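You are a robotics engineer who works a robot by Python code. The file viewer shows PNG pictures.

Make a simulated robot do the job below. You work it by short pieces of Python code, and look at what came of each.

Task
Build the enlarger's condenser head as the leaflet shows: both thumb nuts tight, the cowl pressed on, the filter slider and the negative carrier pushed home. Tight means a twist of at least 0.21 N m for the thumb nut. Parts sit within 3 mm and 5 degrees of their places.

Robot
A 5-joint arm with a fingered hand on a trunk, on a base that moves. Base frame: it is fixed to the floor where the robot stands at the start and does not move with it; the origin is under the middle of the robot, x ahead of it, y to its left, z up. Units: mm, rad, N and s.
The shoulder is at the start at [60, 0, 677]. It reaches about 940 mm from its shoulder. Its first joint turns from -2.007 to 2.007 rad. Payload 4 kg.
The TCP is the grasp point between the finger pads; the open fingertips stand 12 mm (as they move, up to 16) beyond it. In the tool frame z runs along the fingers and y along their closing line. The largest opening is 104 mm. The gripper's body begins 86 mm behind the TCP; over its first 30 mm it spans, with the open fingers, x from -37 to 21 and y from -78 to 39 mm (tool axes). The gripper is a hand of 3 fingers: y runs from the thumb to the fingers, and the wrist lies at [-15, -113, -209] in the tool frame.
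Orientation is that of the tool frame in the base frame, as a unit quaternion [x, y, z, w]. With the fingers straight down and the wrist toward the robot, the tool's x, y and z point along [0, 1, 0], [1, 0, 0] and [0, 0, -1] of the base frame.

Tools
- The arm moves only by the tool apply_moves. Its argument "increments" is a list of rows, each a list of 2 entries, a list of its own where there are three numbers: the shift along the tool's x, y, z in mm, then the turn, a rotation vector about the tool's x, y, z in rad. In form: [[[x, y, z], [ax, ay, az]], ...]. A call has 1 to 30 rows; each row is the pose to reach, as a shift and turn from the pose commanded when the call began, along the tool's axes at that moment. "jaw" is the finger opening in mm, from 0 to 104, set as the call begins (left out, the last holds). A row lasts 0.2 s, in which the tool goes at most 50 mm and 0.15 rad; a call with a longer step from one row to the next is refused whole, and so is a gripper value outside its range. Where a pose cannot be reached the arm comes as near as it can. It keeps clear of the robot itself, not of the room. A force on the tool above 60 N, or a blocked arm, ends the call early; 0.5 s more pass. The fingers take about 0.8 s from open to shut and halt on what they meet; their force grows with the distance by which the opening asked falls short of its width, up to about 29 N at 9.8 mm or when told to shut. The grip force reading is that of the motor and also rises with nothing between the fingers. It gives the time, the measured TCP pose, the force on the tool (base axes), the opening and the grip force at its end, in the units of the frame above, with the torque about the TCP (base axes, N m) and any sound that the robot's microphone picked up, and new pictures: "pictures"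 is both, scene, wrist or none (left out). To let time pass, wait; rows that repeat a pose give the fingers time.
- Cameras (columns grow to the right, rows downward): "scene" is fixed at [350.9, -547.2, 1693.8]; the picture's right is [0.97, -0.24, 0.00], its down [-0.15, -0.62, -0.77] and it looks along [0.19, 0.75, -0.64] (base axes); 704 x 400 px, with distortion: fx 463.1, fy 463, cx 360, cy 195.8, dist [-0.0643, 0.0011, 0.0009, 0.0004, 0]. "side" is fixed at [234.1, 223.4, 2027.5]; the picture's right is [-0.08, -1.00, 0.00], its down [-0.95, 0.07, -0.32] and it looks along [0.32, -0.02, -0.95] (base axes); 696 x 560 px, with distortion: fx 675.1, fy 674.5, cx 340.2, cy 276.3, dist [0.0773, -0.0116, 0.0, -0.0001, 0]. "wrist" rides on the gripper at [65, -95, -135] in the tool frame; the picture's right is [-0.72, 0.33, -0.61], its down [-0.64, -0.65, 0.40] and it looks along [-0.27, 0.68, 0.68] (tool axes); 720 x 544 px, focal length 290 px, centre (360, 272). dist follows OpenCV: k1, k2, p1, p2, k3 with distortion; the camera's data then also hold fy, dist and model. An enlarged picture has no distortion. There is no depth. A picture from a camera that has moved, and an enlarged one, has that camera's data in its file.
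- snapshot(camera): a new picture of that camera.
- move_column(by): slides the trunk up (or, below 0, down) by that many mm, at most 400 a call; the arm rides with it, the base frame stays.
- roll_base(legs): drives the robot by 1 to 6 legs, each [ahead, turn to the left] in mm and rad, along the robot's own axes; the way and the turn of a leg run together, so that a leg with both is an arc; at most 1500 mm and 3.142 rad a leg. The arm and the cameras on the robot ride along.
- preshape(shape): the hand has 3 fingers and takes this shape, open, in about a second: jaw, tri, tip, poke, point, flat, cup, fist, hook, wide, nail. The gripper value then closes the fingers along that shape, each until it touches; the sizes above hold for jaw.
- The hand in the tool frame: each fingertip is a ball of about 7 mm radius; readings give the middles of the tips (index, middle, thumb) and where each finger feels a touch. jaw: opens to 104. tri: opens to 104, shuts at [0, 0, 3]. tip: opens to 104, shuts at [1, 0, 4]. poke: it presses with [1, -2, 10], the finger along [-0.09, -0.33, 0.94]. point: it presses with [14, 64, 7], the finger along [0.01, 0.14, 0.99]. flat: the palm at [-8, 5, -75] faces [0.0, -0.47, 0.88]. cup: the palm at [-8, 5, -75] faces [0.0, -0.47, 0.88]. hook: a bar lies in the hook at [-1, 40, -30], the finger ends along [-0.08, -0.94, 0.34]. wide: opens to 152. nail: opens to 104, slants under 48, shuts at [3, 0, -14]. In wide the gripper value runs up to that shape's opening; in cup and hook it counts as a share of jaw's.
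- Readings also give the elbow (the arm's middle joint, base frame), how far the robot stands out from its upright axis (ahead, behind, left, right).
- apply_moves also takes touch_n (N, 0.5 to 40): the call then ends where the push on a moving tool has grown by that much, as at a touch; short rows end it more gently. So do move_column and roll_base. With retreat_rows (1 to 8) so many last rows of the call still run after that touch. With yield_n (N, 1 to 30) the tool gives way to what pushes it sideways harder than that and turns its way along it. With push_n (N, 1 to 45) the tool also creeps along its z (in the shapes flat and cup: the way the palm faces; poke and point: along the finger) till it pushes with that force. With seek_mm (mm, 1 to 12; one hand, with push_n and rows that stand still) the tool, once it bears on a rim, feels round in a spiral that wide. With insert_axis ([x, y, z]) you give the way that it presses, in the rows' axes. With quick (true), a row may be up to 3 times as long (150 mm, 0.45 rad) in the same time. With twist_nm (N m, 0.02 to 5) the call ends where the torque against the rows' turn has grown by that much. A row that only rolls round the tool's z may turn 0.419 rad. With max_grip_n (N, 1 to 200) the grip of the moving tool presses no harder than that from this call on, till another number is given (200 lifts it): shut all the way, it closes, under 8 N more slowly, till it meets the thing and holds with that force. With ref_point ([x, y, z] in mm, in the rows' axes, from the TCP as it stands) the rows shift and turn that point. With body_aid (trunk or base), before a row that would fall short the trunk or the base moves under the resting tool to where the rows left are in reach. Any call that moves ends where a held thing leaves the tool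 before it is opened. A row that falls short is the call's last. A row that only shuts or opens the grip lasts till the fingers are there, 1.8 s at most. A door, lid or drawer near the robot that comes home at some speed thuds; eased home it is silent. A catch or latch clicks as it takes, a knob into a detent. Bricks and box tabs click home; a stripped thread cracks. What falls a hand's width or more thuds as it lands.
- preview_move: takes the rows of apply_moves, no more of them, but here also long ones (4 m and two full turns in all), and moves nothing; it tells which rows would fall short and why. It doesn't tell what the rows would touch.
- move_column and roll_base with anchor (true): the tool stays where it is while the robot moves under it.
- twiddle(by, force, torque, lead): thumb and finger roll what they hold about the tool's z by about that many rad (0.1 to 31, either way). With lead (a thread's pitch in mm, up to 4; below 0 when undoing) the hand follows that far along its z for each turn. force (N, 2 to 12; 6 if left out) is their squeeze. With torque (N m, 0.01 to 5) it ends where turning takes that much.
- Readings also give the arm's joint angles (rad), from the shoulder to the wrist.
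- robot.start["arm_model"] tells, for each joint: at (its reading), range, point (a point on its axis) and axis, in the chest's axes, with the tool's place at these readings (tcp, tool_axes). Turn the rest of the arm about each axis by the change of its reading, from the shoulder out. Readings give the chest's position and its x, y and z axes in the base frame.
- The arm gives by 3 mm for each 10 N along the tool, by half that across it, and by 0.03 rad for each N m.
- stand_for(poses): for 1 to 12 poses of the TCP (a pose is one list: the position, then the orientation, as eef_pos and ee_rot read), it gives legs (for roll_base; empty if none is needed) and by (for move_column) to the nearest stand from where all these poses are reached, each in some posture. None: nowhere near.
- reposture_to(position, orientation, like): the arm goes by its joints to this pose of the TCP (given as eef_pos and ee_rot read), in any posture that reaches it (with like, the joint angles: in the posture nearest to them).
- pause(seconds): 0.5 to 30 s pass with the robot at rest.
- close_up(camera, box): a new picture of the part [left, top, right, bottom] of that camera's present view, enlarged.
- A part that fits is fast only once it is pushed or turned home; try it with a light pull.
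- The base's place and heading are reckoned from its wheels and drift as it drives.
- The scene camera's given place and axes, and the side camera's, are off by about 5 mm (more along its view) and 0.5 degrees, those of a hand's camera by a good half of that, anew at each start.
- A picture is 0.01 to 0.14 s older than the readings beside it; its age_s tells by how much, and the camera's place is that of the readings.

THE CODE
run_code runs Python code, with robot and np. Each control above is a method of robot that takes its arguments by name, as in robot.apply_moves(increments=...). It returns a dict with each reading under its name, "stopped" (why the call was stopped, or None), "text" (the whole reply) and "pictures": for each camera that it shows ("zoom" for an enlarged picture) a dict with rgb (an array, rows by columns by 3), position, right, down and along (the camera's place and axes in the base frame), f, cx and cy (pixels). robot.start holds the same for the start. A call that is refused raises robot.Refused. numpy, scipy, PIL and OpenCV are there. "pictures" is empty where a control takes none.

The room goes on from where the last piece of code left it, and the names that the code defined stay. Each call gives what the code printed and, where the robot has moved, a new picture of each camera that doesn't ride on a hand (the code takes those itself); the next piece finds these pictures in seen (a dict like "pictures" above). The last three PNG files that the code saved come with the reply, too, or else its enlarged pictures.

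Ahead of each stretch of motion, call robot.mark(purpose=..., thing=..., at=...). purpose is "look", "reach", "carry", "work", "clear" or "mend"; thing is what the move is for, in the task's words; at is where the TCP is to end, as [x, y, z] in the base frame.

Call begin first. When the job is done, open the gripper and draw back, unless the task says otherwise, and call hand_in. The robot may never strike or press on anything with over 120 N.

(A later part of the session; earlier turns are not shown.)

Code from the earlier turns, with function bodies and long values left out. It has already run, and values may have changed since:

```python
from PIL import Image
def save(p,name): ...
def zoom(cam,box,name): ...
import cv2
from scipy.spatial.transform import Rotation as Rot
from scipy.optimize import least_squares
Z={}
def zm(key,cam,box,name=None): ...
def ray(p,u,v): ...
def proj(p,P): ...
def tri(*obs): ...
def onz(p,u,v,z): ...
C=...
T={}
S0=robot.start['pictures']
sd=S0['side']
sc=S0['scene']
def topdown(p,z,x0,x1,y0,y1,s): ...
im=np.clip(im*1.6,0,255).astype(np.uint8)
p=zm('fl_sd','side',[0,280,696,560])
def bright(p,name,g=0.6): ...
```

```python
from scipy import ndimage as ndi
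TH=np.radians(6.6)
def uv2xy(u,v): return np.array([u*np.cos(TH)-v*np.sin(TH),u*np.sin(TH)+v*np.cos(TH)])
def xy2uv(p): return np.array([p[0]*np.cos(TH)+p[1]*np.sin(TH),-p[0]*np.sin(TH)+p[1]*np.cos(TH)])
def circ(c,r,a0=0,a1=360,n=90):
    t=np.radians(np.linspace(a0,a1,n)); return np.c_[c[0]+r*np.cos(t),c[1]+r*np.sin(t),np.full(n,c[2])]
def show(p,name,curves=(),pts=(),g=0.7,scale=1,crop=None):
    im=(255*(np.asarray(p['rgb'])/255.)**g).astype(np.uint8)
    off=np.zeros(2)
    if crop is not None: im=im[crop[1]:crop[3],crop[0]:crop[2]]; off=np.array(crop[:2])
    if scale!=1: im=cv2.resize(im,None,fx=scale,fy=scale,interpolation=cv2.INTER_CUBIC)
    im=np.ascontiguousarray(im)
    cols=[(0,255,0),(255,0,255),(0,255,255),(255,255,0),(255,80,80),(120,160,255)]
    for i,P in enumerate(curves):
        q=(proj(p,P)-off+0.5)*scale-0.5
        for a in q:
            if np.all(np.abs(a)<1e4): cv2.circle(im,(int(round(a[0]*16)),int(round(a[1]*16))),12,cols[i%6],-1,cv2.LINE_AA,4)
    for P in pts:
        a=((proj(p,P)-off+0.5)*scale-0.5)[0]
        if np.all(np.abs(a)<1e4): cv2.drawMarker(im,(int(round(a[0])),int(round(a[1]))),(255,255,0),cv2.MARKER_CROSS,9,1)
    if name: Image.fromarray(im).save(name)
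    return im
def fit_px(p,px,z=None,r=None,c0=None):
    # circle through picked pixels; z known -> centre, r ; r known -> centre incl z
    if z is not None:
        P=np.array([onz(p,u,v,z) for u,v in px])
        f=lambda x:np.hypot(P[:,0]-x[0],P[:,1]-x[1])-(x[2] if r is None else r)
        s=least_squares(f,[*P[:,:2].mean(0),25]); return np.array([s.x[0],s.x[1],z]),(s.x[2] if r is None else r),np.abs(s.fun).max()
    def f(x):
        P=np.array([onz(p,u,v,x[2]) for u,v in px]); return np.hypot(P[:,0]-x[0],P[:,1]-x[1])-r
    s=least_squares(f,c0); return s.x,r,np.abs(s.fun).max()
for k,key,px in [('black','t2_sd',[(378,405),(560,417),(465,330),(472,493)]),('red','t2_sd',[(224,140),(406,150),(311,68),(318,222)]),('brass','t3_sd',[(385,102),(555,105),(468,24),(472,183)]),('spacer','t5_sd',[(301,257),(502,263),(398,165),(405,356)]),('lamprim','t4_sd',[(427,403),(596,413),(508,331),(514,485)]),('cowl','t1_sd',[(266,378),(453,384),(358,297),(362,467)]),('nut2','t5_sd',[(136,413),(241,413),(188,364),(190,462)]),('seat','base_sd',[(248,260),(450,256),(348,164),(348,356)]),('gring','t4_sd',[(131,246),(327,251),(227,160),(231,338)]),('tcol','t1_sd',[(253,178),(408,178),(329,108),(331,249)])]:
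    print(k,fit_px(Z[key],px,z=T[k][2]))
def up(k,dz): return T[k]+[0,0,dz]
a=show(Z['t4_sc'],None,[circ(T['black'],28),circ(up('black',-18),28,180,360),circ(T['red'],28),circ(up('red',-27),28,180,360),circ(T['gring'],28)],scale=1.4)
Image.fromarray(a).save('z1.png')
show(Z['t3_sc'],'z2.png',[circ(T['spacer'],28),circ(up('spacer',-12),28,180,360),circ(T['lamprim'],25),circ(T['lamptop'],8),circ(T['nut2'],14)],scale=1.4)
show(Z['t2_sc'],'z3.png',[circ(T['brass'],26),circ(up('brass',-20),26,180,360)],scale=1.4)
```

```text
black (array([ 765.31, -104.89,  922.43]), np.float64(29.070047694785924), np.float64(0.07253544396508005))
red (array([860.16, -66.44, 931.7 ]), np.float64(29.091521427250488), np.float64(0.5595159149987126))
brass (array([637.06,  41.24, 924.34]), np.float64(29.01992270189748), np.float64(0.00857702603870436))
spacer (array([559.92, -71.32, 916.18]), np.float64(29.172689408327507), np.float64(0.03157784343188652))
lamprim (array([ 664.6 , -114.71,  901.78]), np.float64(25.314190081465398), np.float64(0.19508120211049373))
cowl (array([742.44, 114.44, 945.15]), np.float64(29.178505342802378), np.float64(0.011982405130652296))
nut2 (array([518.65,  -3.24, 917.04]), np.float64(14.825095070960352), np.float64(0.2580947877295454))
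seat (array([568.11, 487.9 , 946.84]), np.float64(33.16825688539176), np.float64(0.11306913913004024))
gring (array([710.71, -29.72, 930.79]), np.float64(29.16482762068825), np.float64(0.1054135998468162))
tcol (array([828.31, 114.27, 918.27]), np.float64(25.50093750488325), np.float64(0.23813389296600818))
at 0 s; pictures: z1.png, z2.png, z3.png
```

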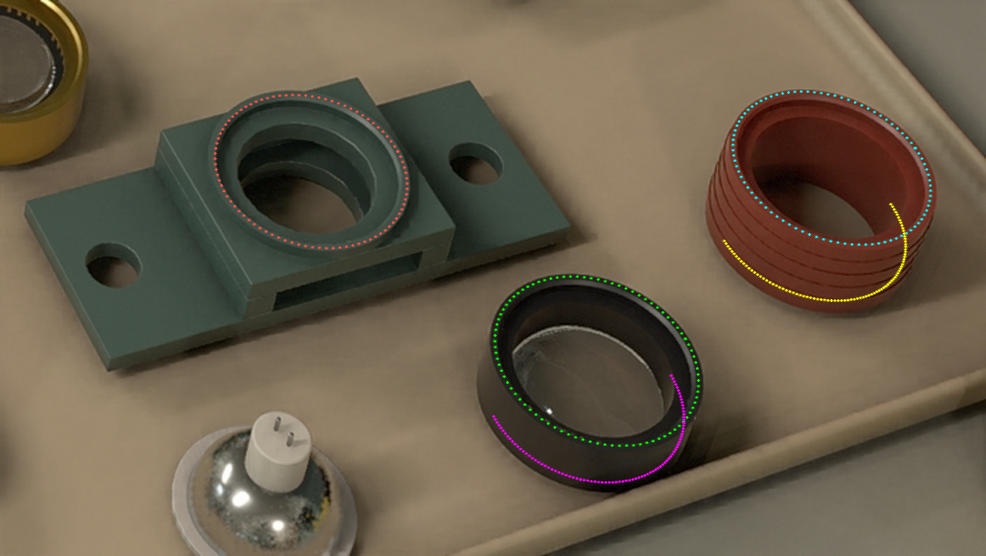

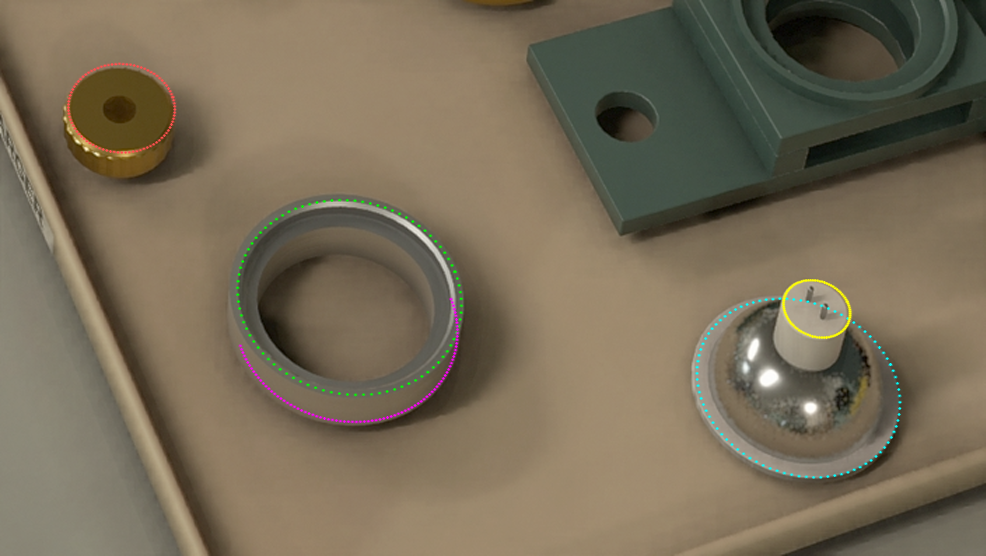

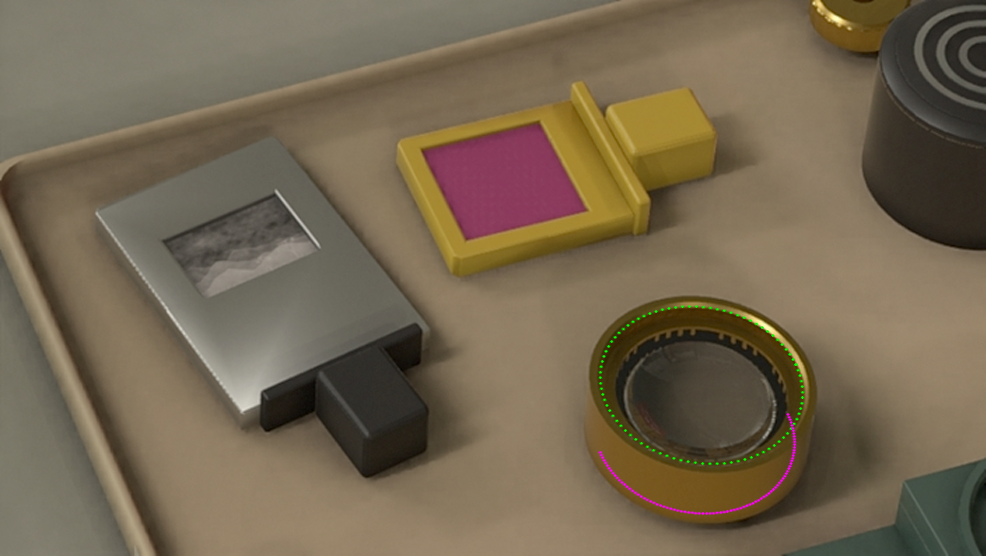

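```python
A_T=np.array([0,0.6017,0.7986]);A_T/=np.linalg.norm(A_T);W_T=np.array([-15.1,-113.4,-209.1])
P0=float(np.arcsin(A_T[2]))
class St: pass
st=St(); st.r=robot.start; st.log=[]
def upd(r): st.r=r; return r
def meas(r=None):
    r=r or st.r; return np.array(r['eef_pos'],float),Rot.from_quat(r['ee_rot']).as_matrix()
def Jax(r=None):
    r=r or st.r; return np.array(r['chest position'])+np.array(r['chest axes'][0])*60
def Rapr(al,p,ro):
    a=np.array([np.cos(p)*np.cos(al),np.cos(p)*np.sin(al),-np.sin(p)]);x=np.array([-np.sin(al),np.cos(al),0])
    xt=np.array([1.,0,0]); M=np.c_[x,a,np.cross(a,x)]@np.c_[xt,A_T,np.cross(A_T,xt)].T
    return Rot.from_rotvec(a*ro).as_matrix()@M
def solveR(P,p=P0,ro=0,J=None):
    J=Jax() if J is None else J
    al=np.arctan2(P[1]-J[1],P[0]-J[0])
    for i in range(30):
        R=Rapr(al,p,ro);W=P+R@W_T
        off=(W-J)[:2]@np.array([-np.sin(al),np.cos(al)]); al+=off/np.hypot(*(P-J)[:2])
    return Rapr(al,p,ro)
def apr(P,R,J=None):
    J=Jax() if J is None else J
    W=P+R@W_T;al=np.arctan2(W[1]-J[1],W[0]-J[0]);a=R@A_T
    p=np.arctan2(-a[2],a[0]*np.cos(al)+a[1]*np.sin(al))
    ro=Rot.from_matrix(Rapr(al,p,0).T@R).as_rotvec()@A_T
    return al,p,ro
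def brief(r):
    ks=['stopped','time_s','eef_pos','ft_force','torque','gripper_width','grip_force','fingertips']
    print(' | '.join('%s %s'%(k,r.get(k)) for k in ks))
    base={'text','pictures','ee_rot','shape','joint angles','elbow','trunk travel left (down, up)','robot x, y, heading','stands out','chest position','chest axes',*ks}
    ex={k:v for k,v in r.items() if k not in base}
    if ex: print('   ',ex)
    known=base|set(ex)
    for l in r['text'].split('\n'):
        if l.split(':')[0] not in known: print('   >',l)
def sync(): st.P,st.R=meas()
def rows_for(poses):
    return [[(st.R.T@(P-st.P)).tolist(),Rot.from_matrix(st.R.T@R).as_rotvec().tolist()] for P,R in poses]
def plan(wps,v=46,acc=16,w=0.13,rad=60,vend=4):
    # wps: list of (P[,pitch,roll]) ; rounded polyline from the commanded pose
    al,p,ro=apr(st.P,st.R); pts=[np.r_[st.P,p,ro]]
    for q in wps:
        q=np.array(q,float); pts.append(q if len(q)==5 else np.r_[q,P0,0])
    rads=rad if np.ndim(rad) else [rad]*len(pts)
    dense=[pts[0]]
    def seg(a,b):
        for t in np.linspace(0,1,60)[1:]: dense.append(a+(b-a)*t)
    for i in range(1,len(pts)-1):
        a,b,c=pts[i-1:i+2]; la=max(np.linalg.norm((b-a)[:3]),1e-6);lc=max(np.linalg.norm((c-b)[:3]),1e-6)
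        ra=min(rads[i-1],la*(0.5 if i>1 else 0.8));rc=min(rads[i-1],lc*(0.5 if i<len(pts)-2 else 0.8))
        s=b+(a-b)*ra/la;e=b+(c-b)*rc/lc; seg(dense[-1],s)
        for t in np.linspace(0,1,30)[1:]: dense.append((1-t)**2*s+2*t*(1-t)*b+t*t*e)
    seg(dense[-1],pts[-1]); D=np.array(dense)
    Rs=[solveR(d[:3],d[3],d[4]) for d in D]
    ds=np.array([max(np.linalg.norm(D[i+1,:3]-D[i,:3]),v/w*np.linalg.norm(Rot.from_matrix(Rs[i].T@Rs[i+1]).as_rotvec()),1e-9) for i in range(len(D)-1)])
    s=np.r_[0,np.cumsum(ds)];L=s[-1]
    n=1
    while True:
        k=np.arange(n); sp=np.minimum(v,np.minimum(acc*(k+0.7),vend+acc*(n-1-k)*0.8))
        if sp.sum()>=L: break
        n+=1
    ss=np.cumsum(sp)*L/sp.sum(); out=[]
    for x in ss:
        d=np.array([np.interp(x,s,D[:,j]) for j in range(5)]); out.append((d[:3],solveR(d[:3],d[3],d[4])))
    return out
def run(poses,quiet=False,**kw):
    r=upd(robot.apply_moves(increments=rows_for(poses),**kw))
    st.P,st.R=poses[-1]
    P,R=meas()
    if not quiet:
        brief(r); print('   meas-cmd',P-st.P,np.degrees(Rot.from_matrix(R@st.R.T).as_rotvec()),'q',r['joint angles'])
    if r['stopped']: sync()
    st.log.append(r); return r
def go(wps,v=46,acc=16,w=0.13,rad=60,vend=4,**kw):
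    ps=plan(wps,v,acc,w,rad,vend)
    while len(ps)>30:
        r=run(ps[:30],quiet=True,**{k:x for k,x in kw.items() if k!='pictures'}); ps=ps[30:]
        if r['stopped']: brief(r); return r
    return run(ps,**kw)
def legs_to(x,y,h,back=False):
    # turn on the spot, then one arc that ends at x,y with heading h
    x0,y0,h0=st.r['robot x, y, heading']; wrap=lambda a:(a+np.pi)%(2*np.pi)-np.pi
    c=np.arctan2(y-y0,x-x0)+(np.pi if back else 0); L=np.hypot(x-x0,y-y0); half=wrap(h-c)
    return [[0,float(wrap(c-half-h0))],[float((-1 if back else 1)*L*(half/np.sin(half) if abs(half)>1e-6 else 1)),float(2*half)]]
sync(); print(np.degrees(apr(st.P,st.R)))
xy=uv2xy(66,192); legs=legs_to(*xy,TH+np.radians(48)); print(xy,legs)
robot.mark(purpose='reach',thing='black lens cell',at=[765,-105,912])
r=upd(robot.move_column(by=380)); brief(r)
r=upd(robot.roll_base(legs=legs)); print(r['text']); sync()
```

```text
[69.73 24.37  2.5 ]
[ 43.49 198.31] [[0, 1.7751866629382373], [208.45784310932152, -0.8212368913493329]]
stopped None | time_s 5.2 | eef_pos [138.7, 273.3, 1584.7] | ft_force [-0.5, -0.3, 0.3] | torque [0.02, -0.02, -0.02] | gripper_width 103.5 | grip_force 0.1 | fingertips [[5.5, 57.8, 3.4], [-11.0, 59.4, 4.5], [-0.1, -58.6, 1.4]]
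time_s: 12.2
eef_pos: [-96.0, 471.3, 1584.2]
ee_rot: [-0.274, 0.929, 0.231, -0.092]
ft_force: [0.1, 0.1, 0.1]
torque: [-0.01, -0.01, -0.02]
gripper_width: 103.5
grip_force: 0.1
shape: jaw
fingertips: [[5.5, 57.8, 3.4], [-11.0, 59.4, 4.5], [-0.1, -58.6, 1.4]]
joint angles: [-1.232, -0.311, 0.0, 0.859, 0.0, 1.45, 0.047]
elbow: [116.5, 189.7, 1391.9]
trunk travel left (down, up): [-570.0, 420.0]
robot x, y, heading: [41.4, 203.8, 0.945]
stands out: [286.0, 286.0, 336.0, 326.0]
chest position: [44.1, 199.0, 1056.8]
chest axes: [[0.5884, 0.8086, -0.0004], [-0.8086, 0.5884, 0.0], [0.0002, 0.0003, 1.0]]
at 12 s; pictures: scene, side
```

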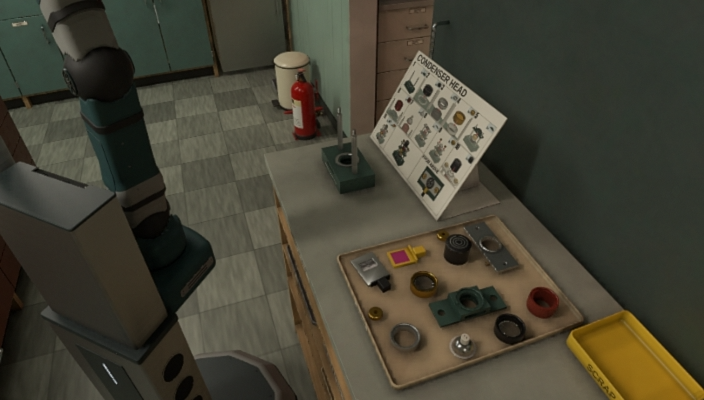

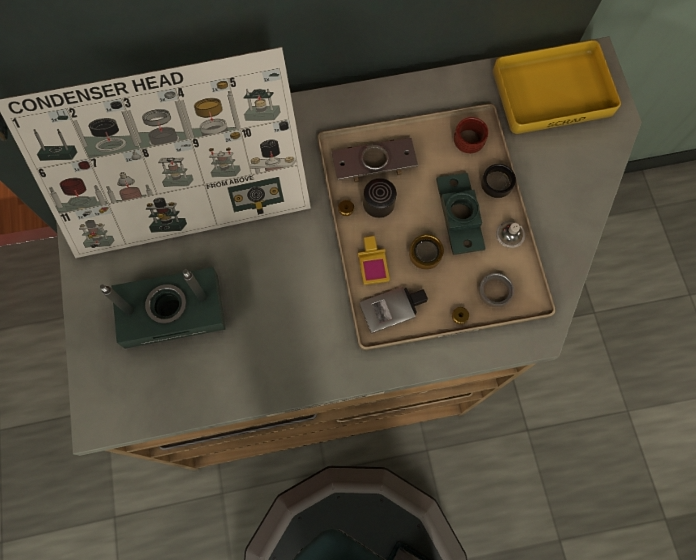

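```python
print(Jax())
wps=[[330,470,1450,0.7,0],[600,120,1200,P0,0],[765,-105,1060,P0,0],[765,-105,985,P0,0]]
ps=plan(wps,rad=[200,200,50]); print(len(ps))
for i in range(0,len(ps),3): print(ps[i][0],np.degrees(apr(*ps[i])))
pv=robot.preview_move(increments=rows_for(ps[::2]+[(np.array([765,-105,912.]),solveR(np.array([765,-105,912.])))])); print(pv['text'])
```

```text
[  79.4   247.52 1056.78]
35
[ -85.69  471.27 1580.95] [122.96  24.67   2.77]
[   3.76  471.   1552.77] [104.71  27.99   2.18]
[  90.72  470.73 1525.38] [82.97 31.22  1.6 ]
[ 182.9   468.51 1495.42] [61.22 34.66  0.99]
[ 291.65  443.12 1449.33] [39.62 38.9   0.4 ]
[ 392.11  380.22 1388.11] [20.44 43.15  0.05]
[ 467.74  291.45 1322.47] [ 4.24 46.69 -0.  ]
[ 538.96  198.86 1256.83] [-7.92 49.9  -0.  ]
[ 610.08  105.03 1192.86] [-16.6   52.13  -0.  ]
[ 681.02    9.51 1131.25] [-22.92  53.     0.  ]
[ 750.84  -85.69 1068.41] [-27.55  53.    -0.  ]
[ 765.   -105.    988.88] [-28.33  53.     0.  ]
would fall short: row 1, 2, 3, 4, 5, 6, 7, 8, 9, 10, 11, 12, 13, 14, 15, 16, 17, 18, 19 (row 1: joint 2 at its end (1 is at the shoulder); short by 6.0 mm and 0.017 rad; another posture of the arm reaches the last pose; with body_aid the robot looks for a place from which the rows are in reach)
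fingertips at the last pose, as now bent (base frame): [[820.0, -129.0, 913.0], [813.0, -144.0, 912.0], [714.0, -79.0, 914.0]]
at 12 s; pictures: scene, side
```

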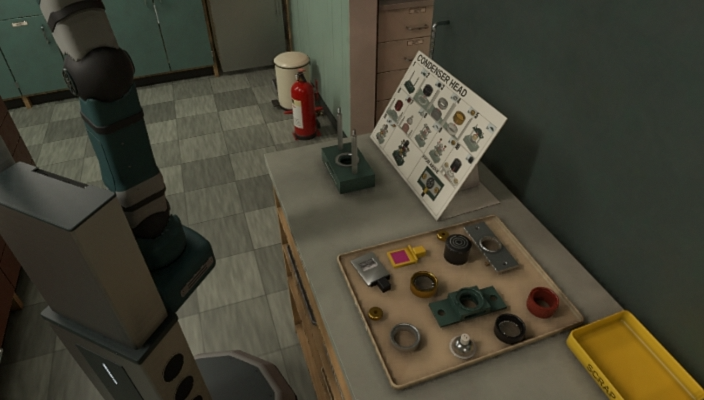

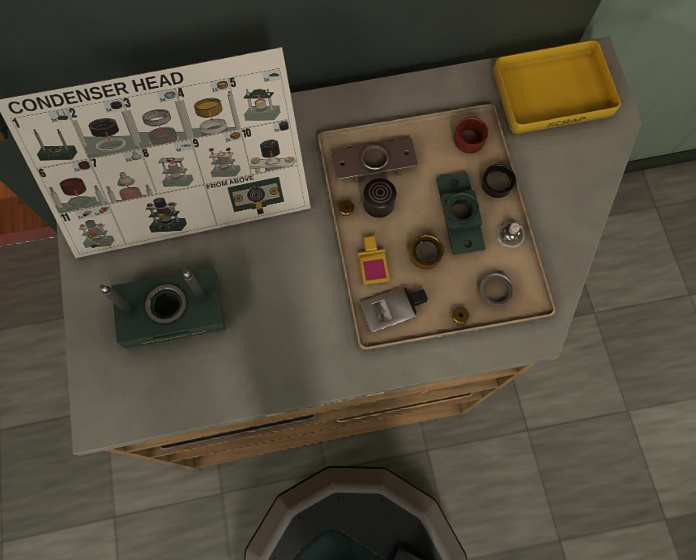

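```python
L1,L2=341.5,356.6
def ik(P,R,J=None,h=None):
    J=Jax() if J is None else J; h=st.r['robot x, y, heading'][2] if h is None else h
    al,p,ro=apr(P,R,J);W=P+R@W_T-J;r=np.hypot(*W[:2]);d=np.hypot(r,W[2])
    if d>=L1+L2: return None
    b=np.arctan2(r,W[2]);tu=b-np.arccos((L1**2+d*d-L2**2)/(2*L1*d));tf=b+np.arccos((L2**2+d*d-L1**2)/(2*L2*d))
    q2=tu-0.1095;q4=tf+0.1047-q2
    return np.array([-((al-h+np.pi)%(2*np.pi)-np.pi),q2,q4,np.pi/2+p-q2-q4,ro])
LO=np.array([-1.954,-0.314,0.3,-2.0,-3.0]);HI=np.array([1.954,2.7,2.565,2.0,3.0])
def chk(ps):
    Q=[ik(*p) for p in ps]
    if any(q is None for q in Q): print('OUT OF REACH',[i for i,q in enumerate(Q) if q is None]); return False
    Q=np.array(Q); ok=bool(np.all(Q>=LO-0.01) and np.all(Q<=HI)); print('n',len(ps),'qmin',Q.min(0),'qmax',Q.max(0),ok); return ok
def cyl(r,al,z,p=P0,ro=0):
    J=Jax();al=np.radians(al);return [J[0]+r*np.cos(al),J[1]+r*np.sin(al),z,p,ro]
print(ik(st.P,st.R))
wps=[cyl(335,100,1545,0.48),cyl(380,70,1480,0.58),cyl(440,40,1390,0.72),cyl(520,10,1280,0.86),cyl(650,-15,1150),[765,-105,1050,P0,0],[765,-105,985,P0,0]]
ps=plan(wps,v=49,w=0.145,rad=200); chk(ps)
pv=robot.preview_move(increments=rows_for(ps[::2]+[(np.array([765,-105,912.]),solveR(np.array([765,-105,912.])))])); print(pv['text'])
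```

```text
[-1.23 -0.32  0.87  1.44  0.05]
n 34 qmin [-1.2  -0.34  0.72  0.76 -0.  ] qmax [1.44 0.97 1.45 1.44 0.05] False
would fall short: row 2, 3, 4 (row 2: joint 2 at its end (1 is at the shoulder); short by 33.0 mm and 0.105 rad; another posture of the arm reaches the last pose; with body_aid the robot looks for a place from which the rows are in reach)
fingertips at the last pose, as now bent (base frame): [[820.0, -129.0, 913.0], [813.0, -144.0, 912.0], [714.0, -79.0, 914.0]]
at 12 s; pictures: scene, side
```

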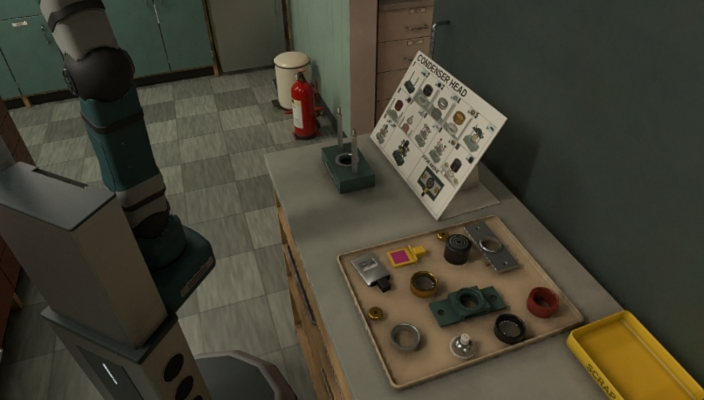

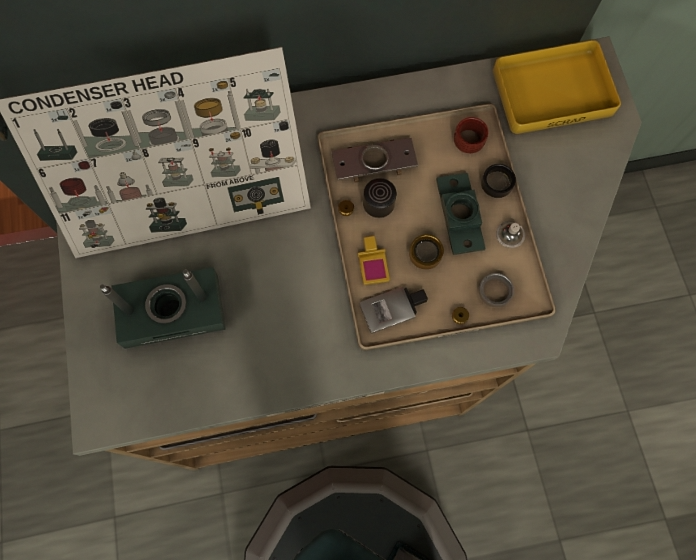

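```python
wps=[cyl(365,105,1560,0.48),cyl(430,72,1490,0.58),cyl(480,40,1390,0.72),cyl(540,10,1270,0.87),cyl(650,-14,1130)]
ps=plan(wps,v=49,w=0.145,rad=200,acc=20,vend=10)
pv=robot.preview_move(increments=rows_for(ps[:30])); print(pv['text'])
if chk(ps) and len(ps)<=30 and 'short:' not in pv['text'].replace('short: no',''):
    r=run(ps,pictures='wrist'); W0=r['pictures']['wrist']; print({k:v for k,v in W0.items() if k!='rgb'})
    show(W0,'z1.png',[circ(T[k],29) for k in ['black','red','brass','spacer','cowl','gring']],scale=1.5)
```

```text
every row is in reach
fingertips at the last pose, as now bent (base frame): [[768.0, 80.0, 1130.0], [765.0, 63.0, 1129.0], [654.0, 105.0, 1131.0]]
n 28 qmin [-1.19 -0.31  0.87  0.8  -0.  ] qmax [1.21 0.45 1.42 1.44 0.05] True
stopped None | time_s 19.0 | eef_pos [711.1, 88.8, 1134.3] | ft_force [-0.3, 1.0, -0.5] | torque [0.0, 0.02, 0.01] | gripper_width 103.5 | grip_force 0.1 | fingertips [[5.5, 57.8, 3.4], [-11.0, 59.4, 4.5], [-0.1, -58.6, 1.4]]
    {"joints allow a turn about the tool's z of": [0.0, 0.0]}
   meas-cmd [ 1.   -1.47  4.3 ] [-0.11 -0.23 -0.1 ] q [1.208, 0.449, 0.0, 1.237, 0.0, 0.806, -0.002]
{'position': array([ 636. ,  175.8, 1268.4]), 'right': array([ 0.12, -0.78,  0.62]), 'down': array([-0.8 , -0.45, -0.4 ]), 'along': array([ 0.59, -0.44, -0.68]), 'f': 290.1, 'cx': 360.0, 'cy': 272.0, 'age_s': 0.076}
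at 19 s; pictures: scene, side, z1.png
```

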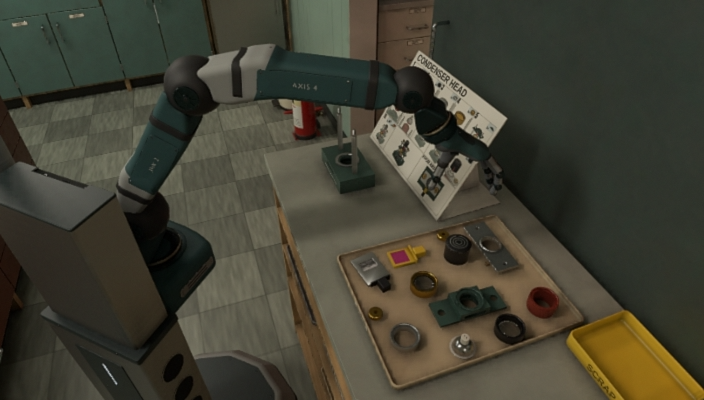

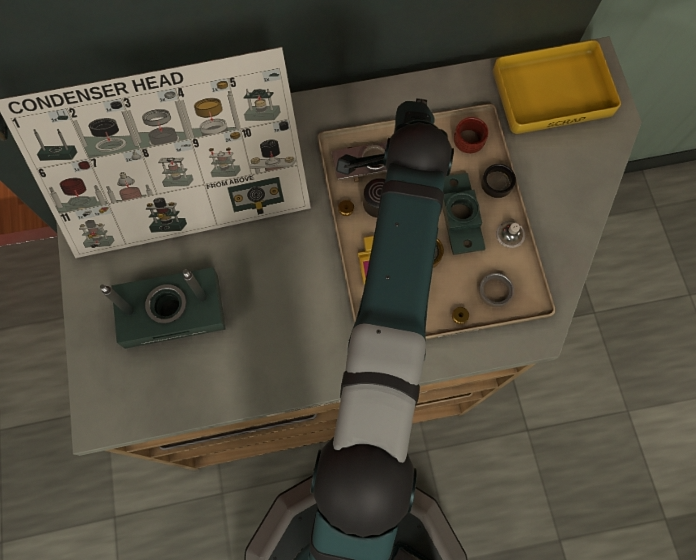

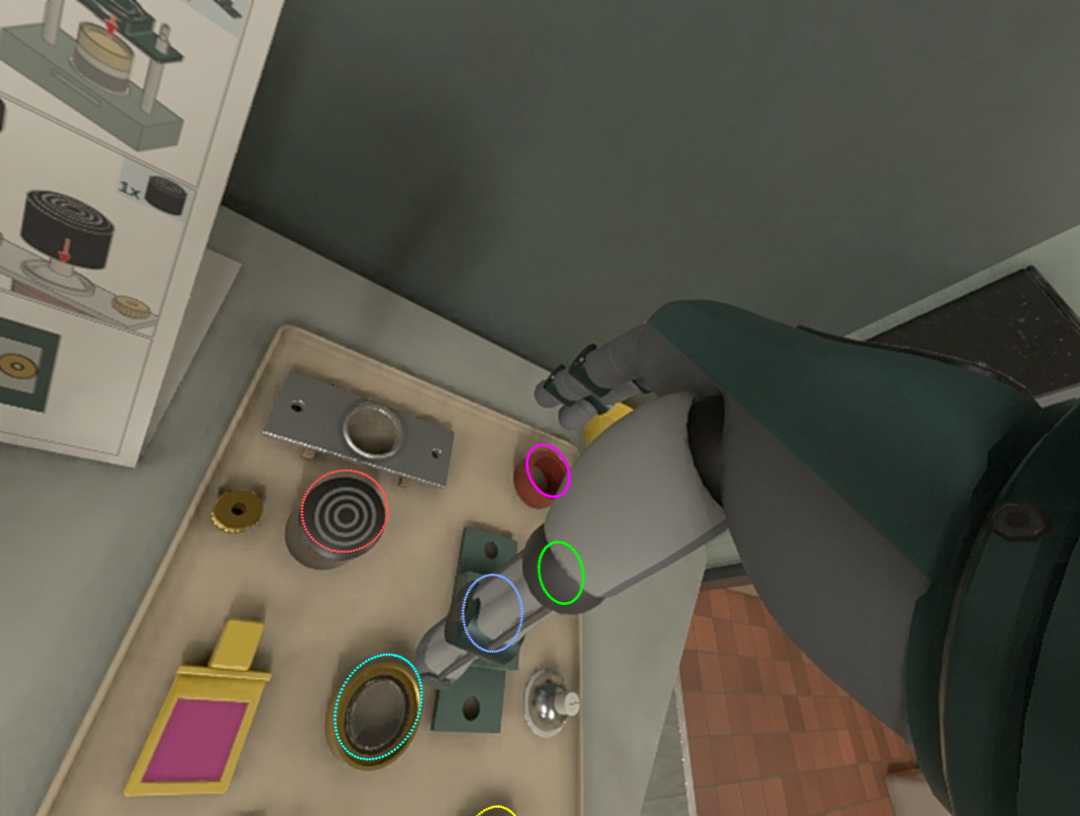

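```python
sync()
zm('w0a','wrist',[130,235,310,385],'z1.png')
zm('w0b','wrist',[70,400,260,544],'z2.png')
zm('w0c','wrist',[255,340,455,500],'z3.png')
for uv in [(452,450),(463,543),(470,393),(500,385),(595,512),(615,543)]: print(uv,onz(W0,*uv,0),xy2uv(onz(W0,*uv,0)))
```

```text
(452, 450) [  882.24 -1501.3      0.  ] [  703.84 -1592.75]
(463, 543) [  469.62 -1551.38     0.  ] [  288.2  -1595.07]
(470, 393) [ 1271.21 -1741.55     0.  ] [ 1062.62 -1876.12]
(500, 385) [ 1442.71 -2170.76     0.  ] [ 1183.65 -2322.2 ]
(595, 512) [  717.02 -3405.92     0.  ] [  320.8  -3465.76]
(615, 543) [  526.98 -3653.06     0.  ] [  103.62 -3689.42]
at 19 s; pictures: z1.png, z2.png, z3.png
```

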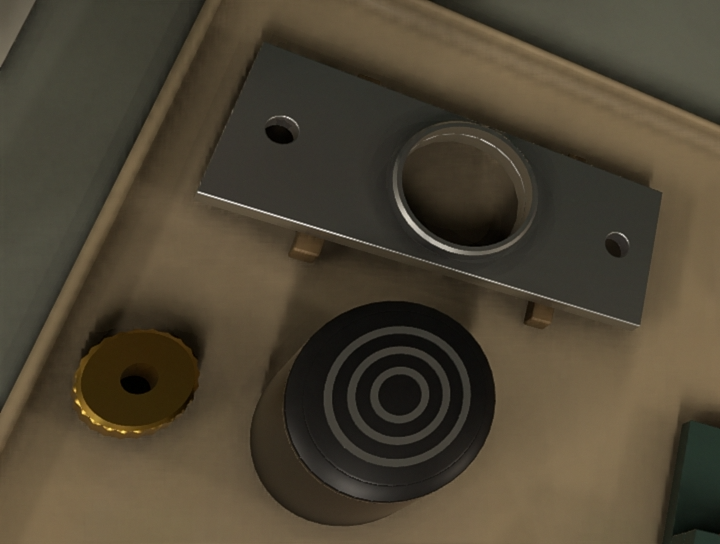

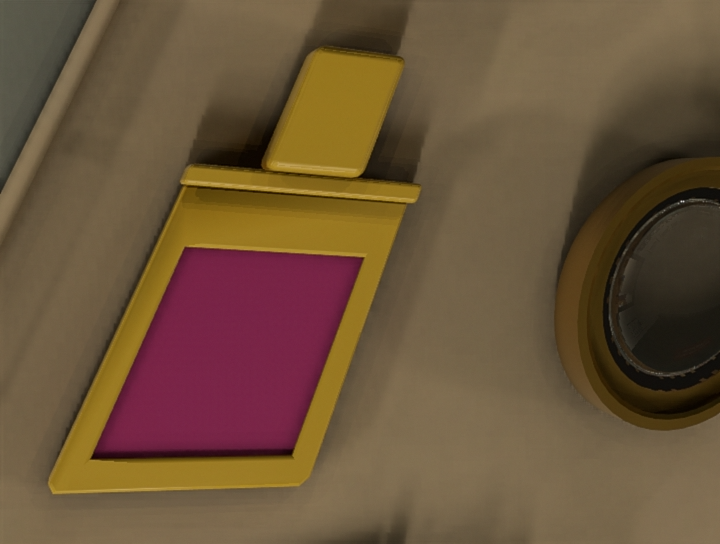

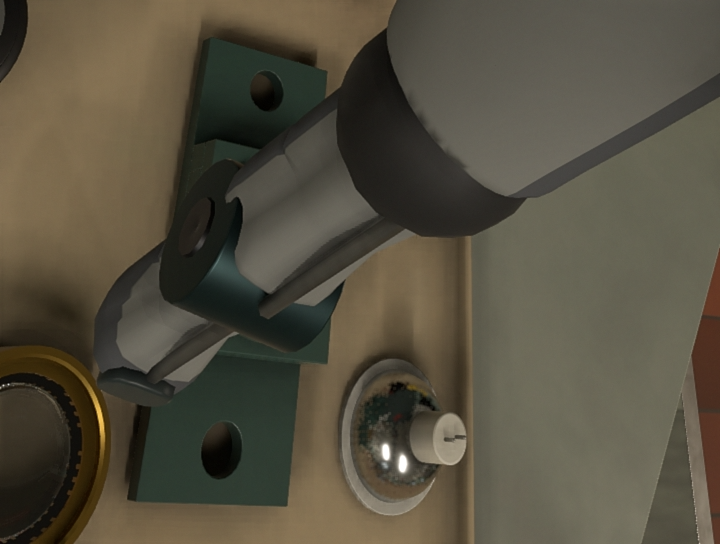

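```python
def tips(r=None):
    r=r or st.r; P,R=meas(r); return P+np.array(r['fingertips'])@R.T
def sph(p,c,r=7):
    d=c-p['position'];d/=np.linalg.norm(d);a=np.cross(d,[0,0,1.]);a/=np.linalg.norm(a);b=np.cross(d,a)
    t=np.linspace(0,2*np.pi,40);return c+r*(np.outer(np.cos(t),a)+np.outer(np.sin(t),b))
p=zm('w0f','wrist',[330,215,450,305]);show(p,'z1.png',[sph(p,c) for c in tips()])
p=zm('w0t','wrist',[240,390,360,480]);show(p,'z2.png',[sph(p,c) for c in tips()])
p=zm('h0_sc','scene',[405,145,525,212]);show(p,'z3.png',[sph(p,c) for c in tips()])
```

```text
at 19 s; pictures: z1.png, z2.png, z3.png
```

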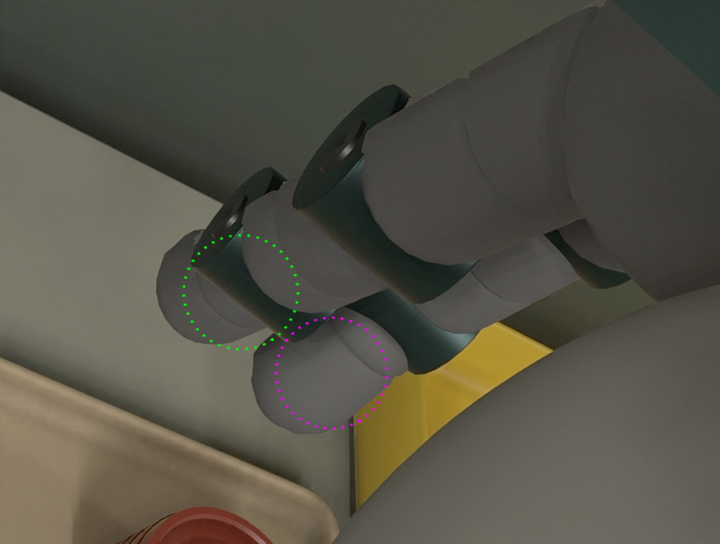

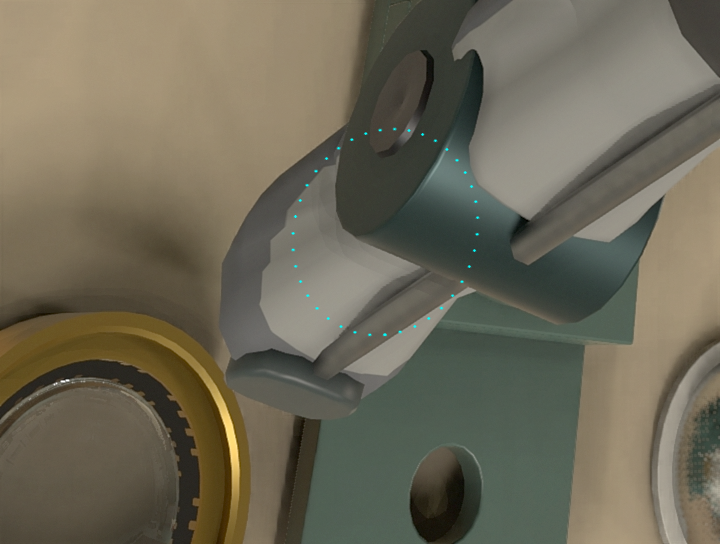

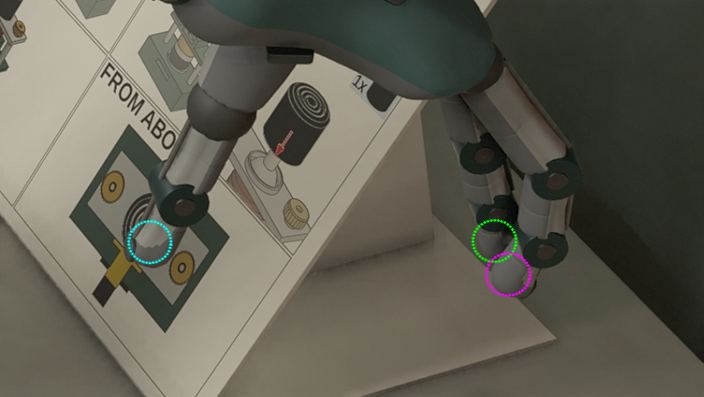

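```python
zm('r1_sc','scene',[515,285,615,345],'z1.png')
zm('r1_sd','side',[455,85,535,150],'z2.png')
zm('r2_sc','scene',[355,345,455,400],'z3.png')
```

```text
at 19 s; pictures: z1.png, z2.png, z3.png
```

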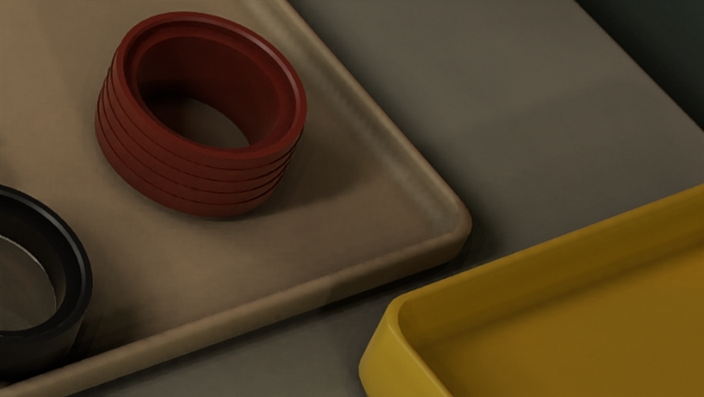

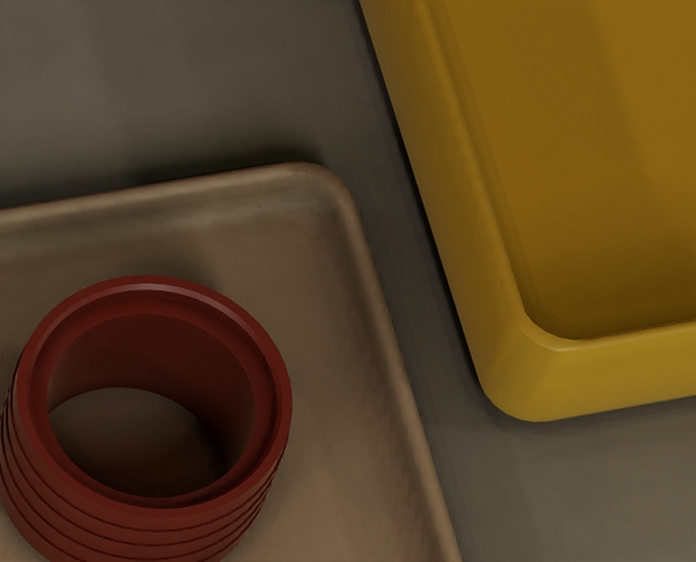

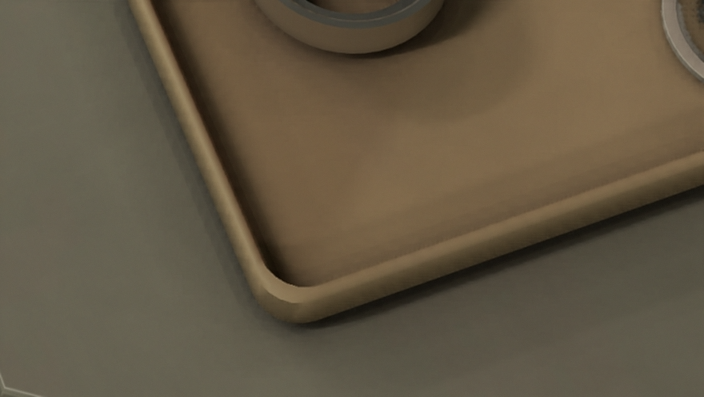

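```python
print(tri((Z['r1_sc'],461,222),(Z['r1_sd'],333,178)))
for z in (905,908,911,914):
    print(z,onz(Z['r1_sc'],200,322,z),onz(Z['r2_sc'],550,218,z),onz(Z['r1_sd'],420,450,z),onz(Z['t4_sd'],620,370,z),onz(Z['w0c'],468,400,z))
print('scrap',tri((Z['r1_sc'],398,305),(Z['r1_sd'],540,342)))
print('table corner',tri((Z['r2_sc'],3,387),(sd,557,356)))
r=go([[765,-105,1035],[765,-105,975]],rad=50,jaw=76,pictures='wrist'); W1=r['pictures']['wrist']
show(W1,'z1.png',[circ(T[k],29) for k in ['black','red','brass','spacer','cowl','gring']],scale=1.5)
```

```text
(array([ 924.3 , -119.77,  907.29]), [0.3, 0.3])
905 [ 825.62 -131.17  905.  ] [ 586.   -157.66  905.  ] [ 856.9  -129.22  905.  ] [ 672.99 -148.42  905.  ] [ 674.17 -155.45  905.  ]
908 [ 823.81 -132.76  908.  ] [ 585.1  -159.14  908.  ] [ 855.24 -128.28  908.  ] [ 671.82 -147.43  908.  ] [ 673.86 -152.71  908.  ]
911 [ 822.01 -134.34  911.  ] [ 584.21 -160.62  911.  ] [ 853.57 -127.34  911.  ] [ 670.65 -146.44  911.  ] [ 673.54 -149.98  911.  ]
914 [ 820.2  -135.92  914.  ] [ 583.32 -162.11  914.  ] [ 851.91 -126.4   914.  ] [ 669.48 -145.44  914.  ] [ 673.22 -147.24  914.  ]
scrap (array([ 871.03, -152.36,  927.12]), [2.2, 2.2])
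table corner (array([ 439.99, -160.36,  891.8 ]), [1.6, 1.6])
stopped None | time_s 21.5 | eef_pos [765.5, -104.9, 972.9] | ft_force [0.0, 0.0, 0.4] | torque [0.03, 0.04, -0.01] | gripper_width 74.8 | grip_force 0.1 | fingertips [[6.2, 45.1, 4.3], [-10.9, 44.7, 4.4], [-0.5, -46.4, 2.4]]
    {"joints allow a turn about the tool's z of": [0.0, 0.0]}
   meas-cmd [ 0.5  0.1 -2.1] [0.14 0.22 0.19] q [1.435, 0.983, 0.0, 0.778, 0.0, 0.74, 0.0]
at 22 s; pictures: scene, side, z1.png
```

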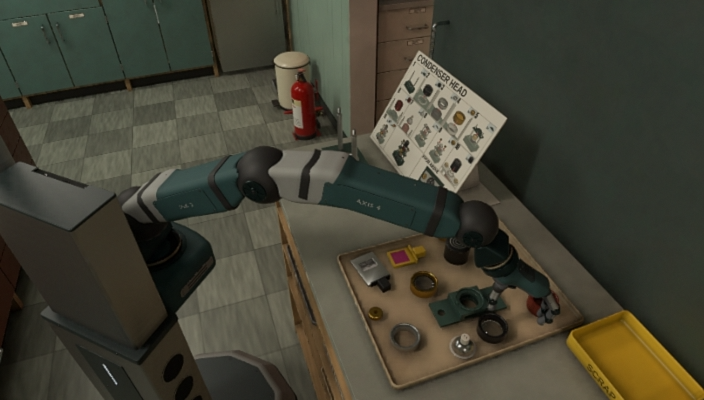

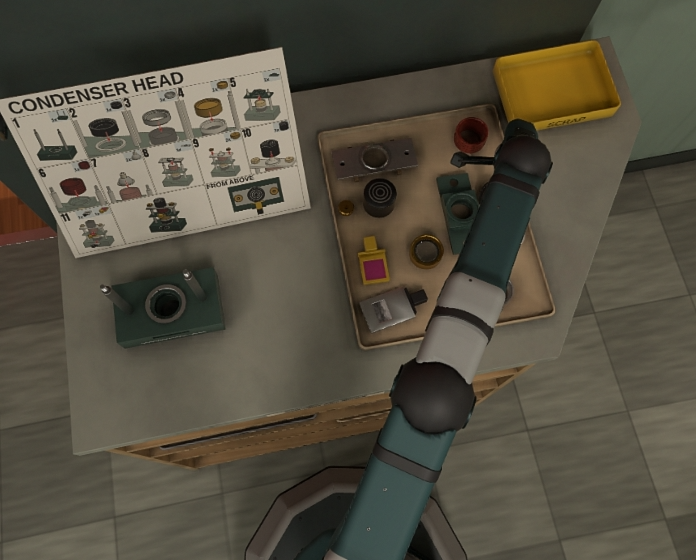

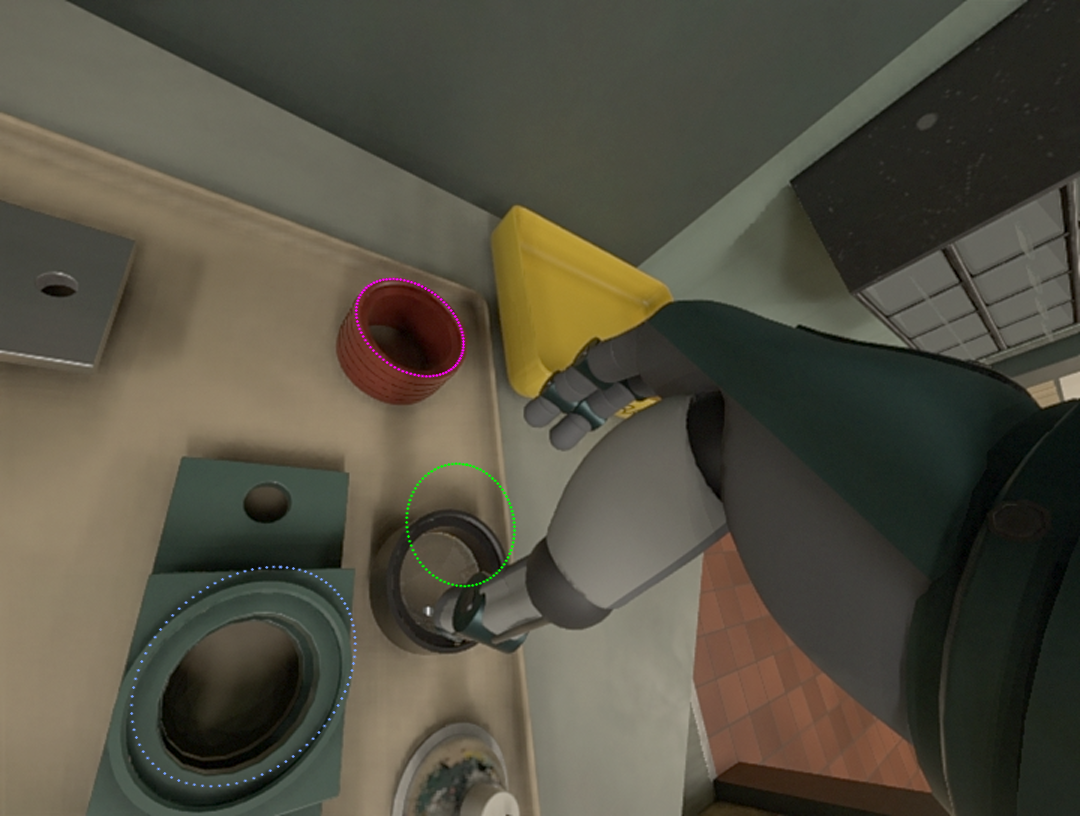

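```python
p=zm('t4_sc2','scene',[425,275,565,352]);show(p,'z1.png',[circ(T['black'],29)]+[sph(p,c) for c in tips()])
p=zm('w1a','wrist',[220,315,400,455]);show(p,'z2.png')
p=zm('w1b','wrist',[50,285,290,465]);show(p,'z3.png')
d=np.abs(np.asarray(seen['scene']['rgb']).astype(float)-np.asarray(sc['rgb'])).sum(2)
```

```text
at 22 s; pictures: z1.png, z2.png, z3.png
```

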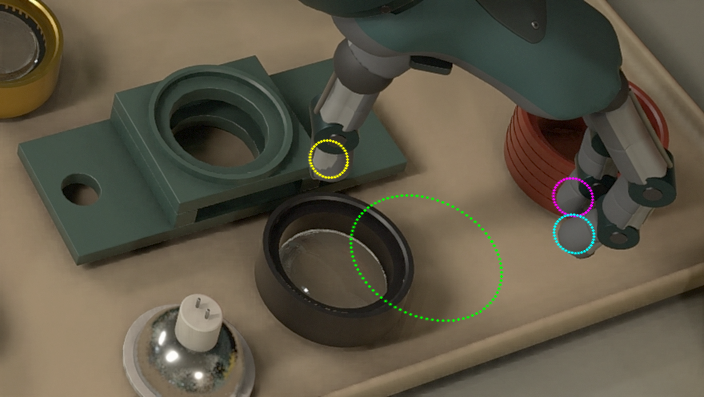

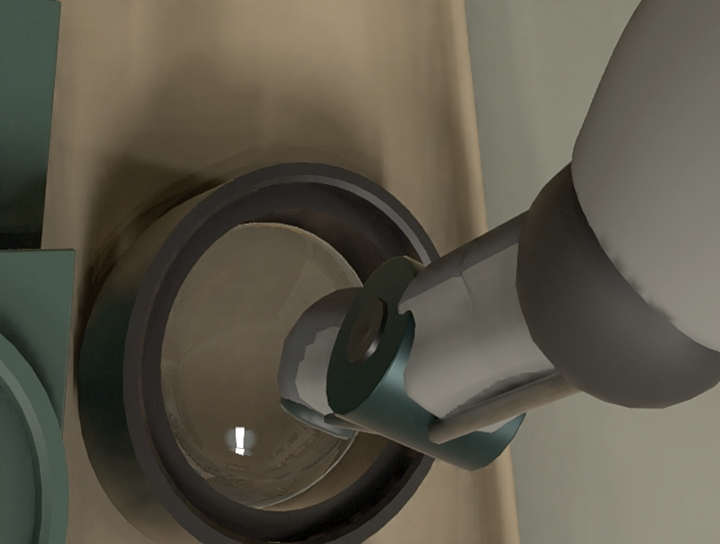

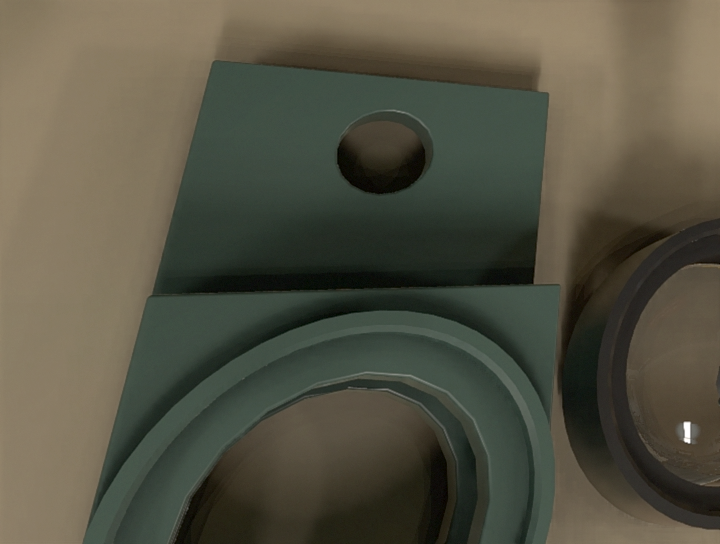

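```python
p=zm('w1c','wrist',[0,120,160,260]);show(p,'z1.png')
p=zm('w1d','wrist',[210,170,390,310]);show(p,'z2.png',[sph(p,c) for c in tips()])
p=zm('a','scene',[330,205,600,395]);show(p,'z3.png',pts=[T[k] for k in T if k not in('black',)])
```

```text
at 22 s; pictures: z1.png, z2.png, z3.png
```

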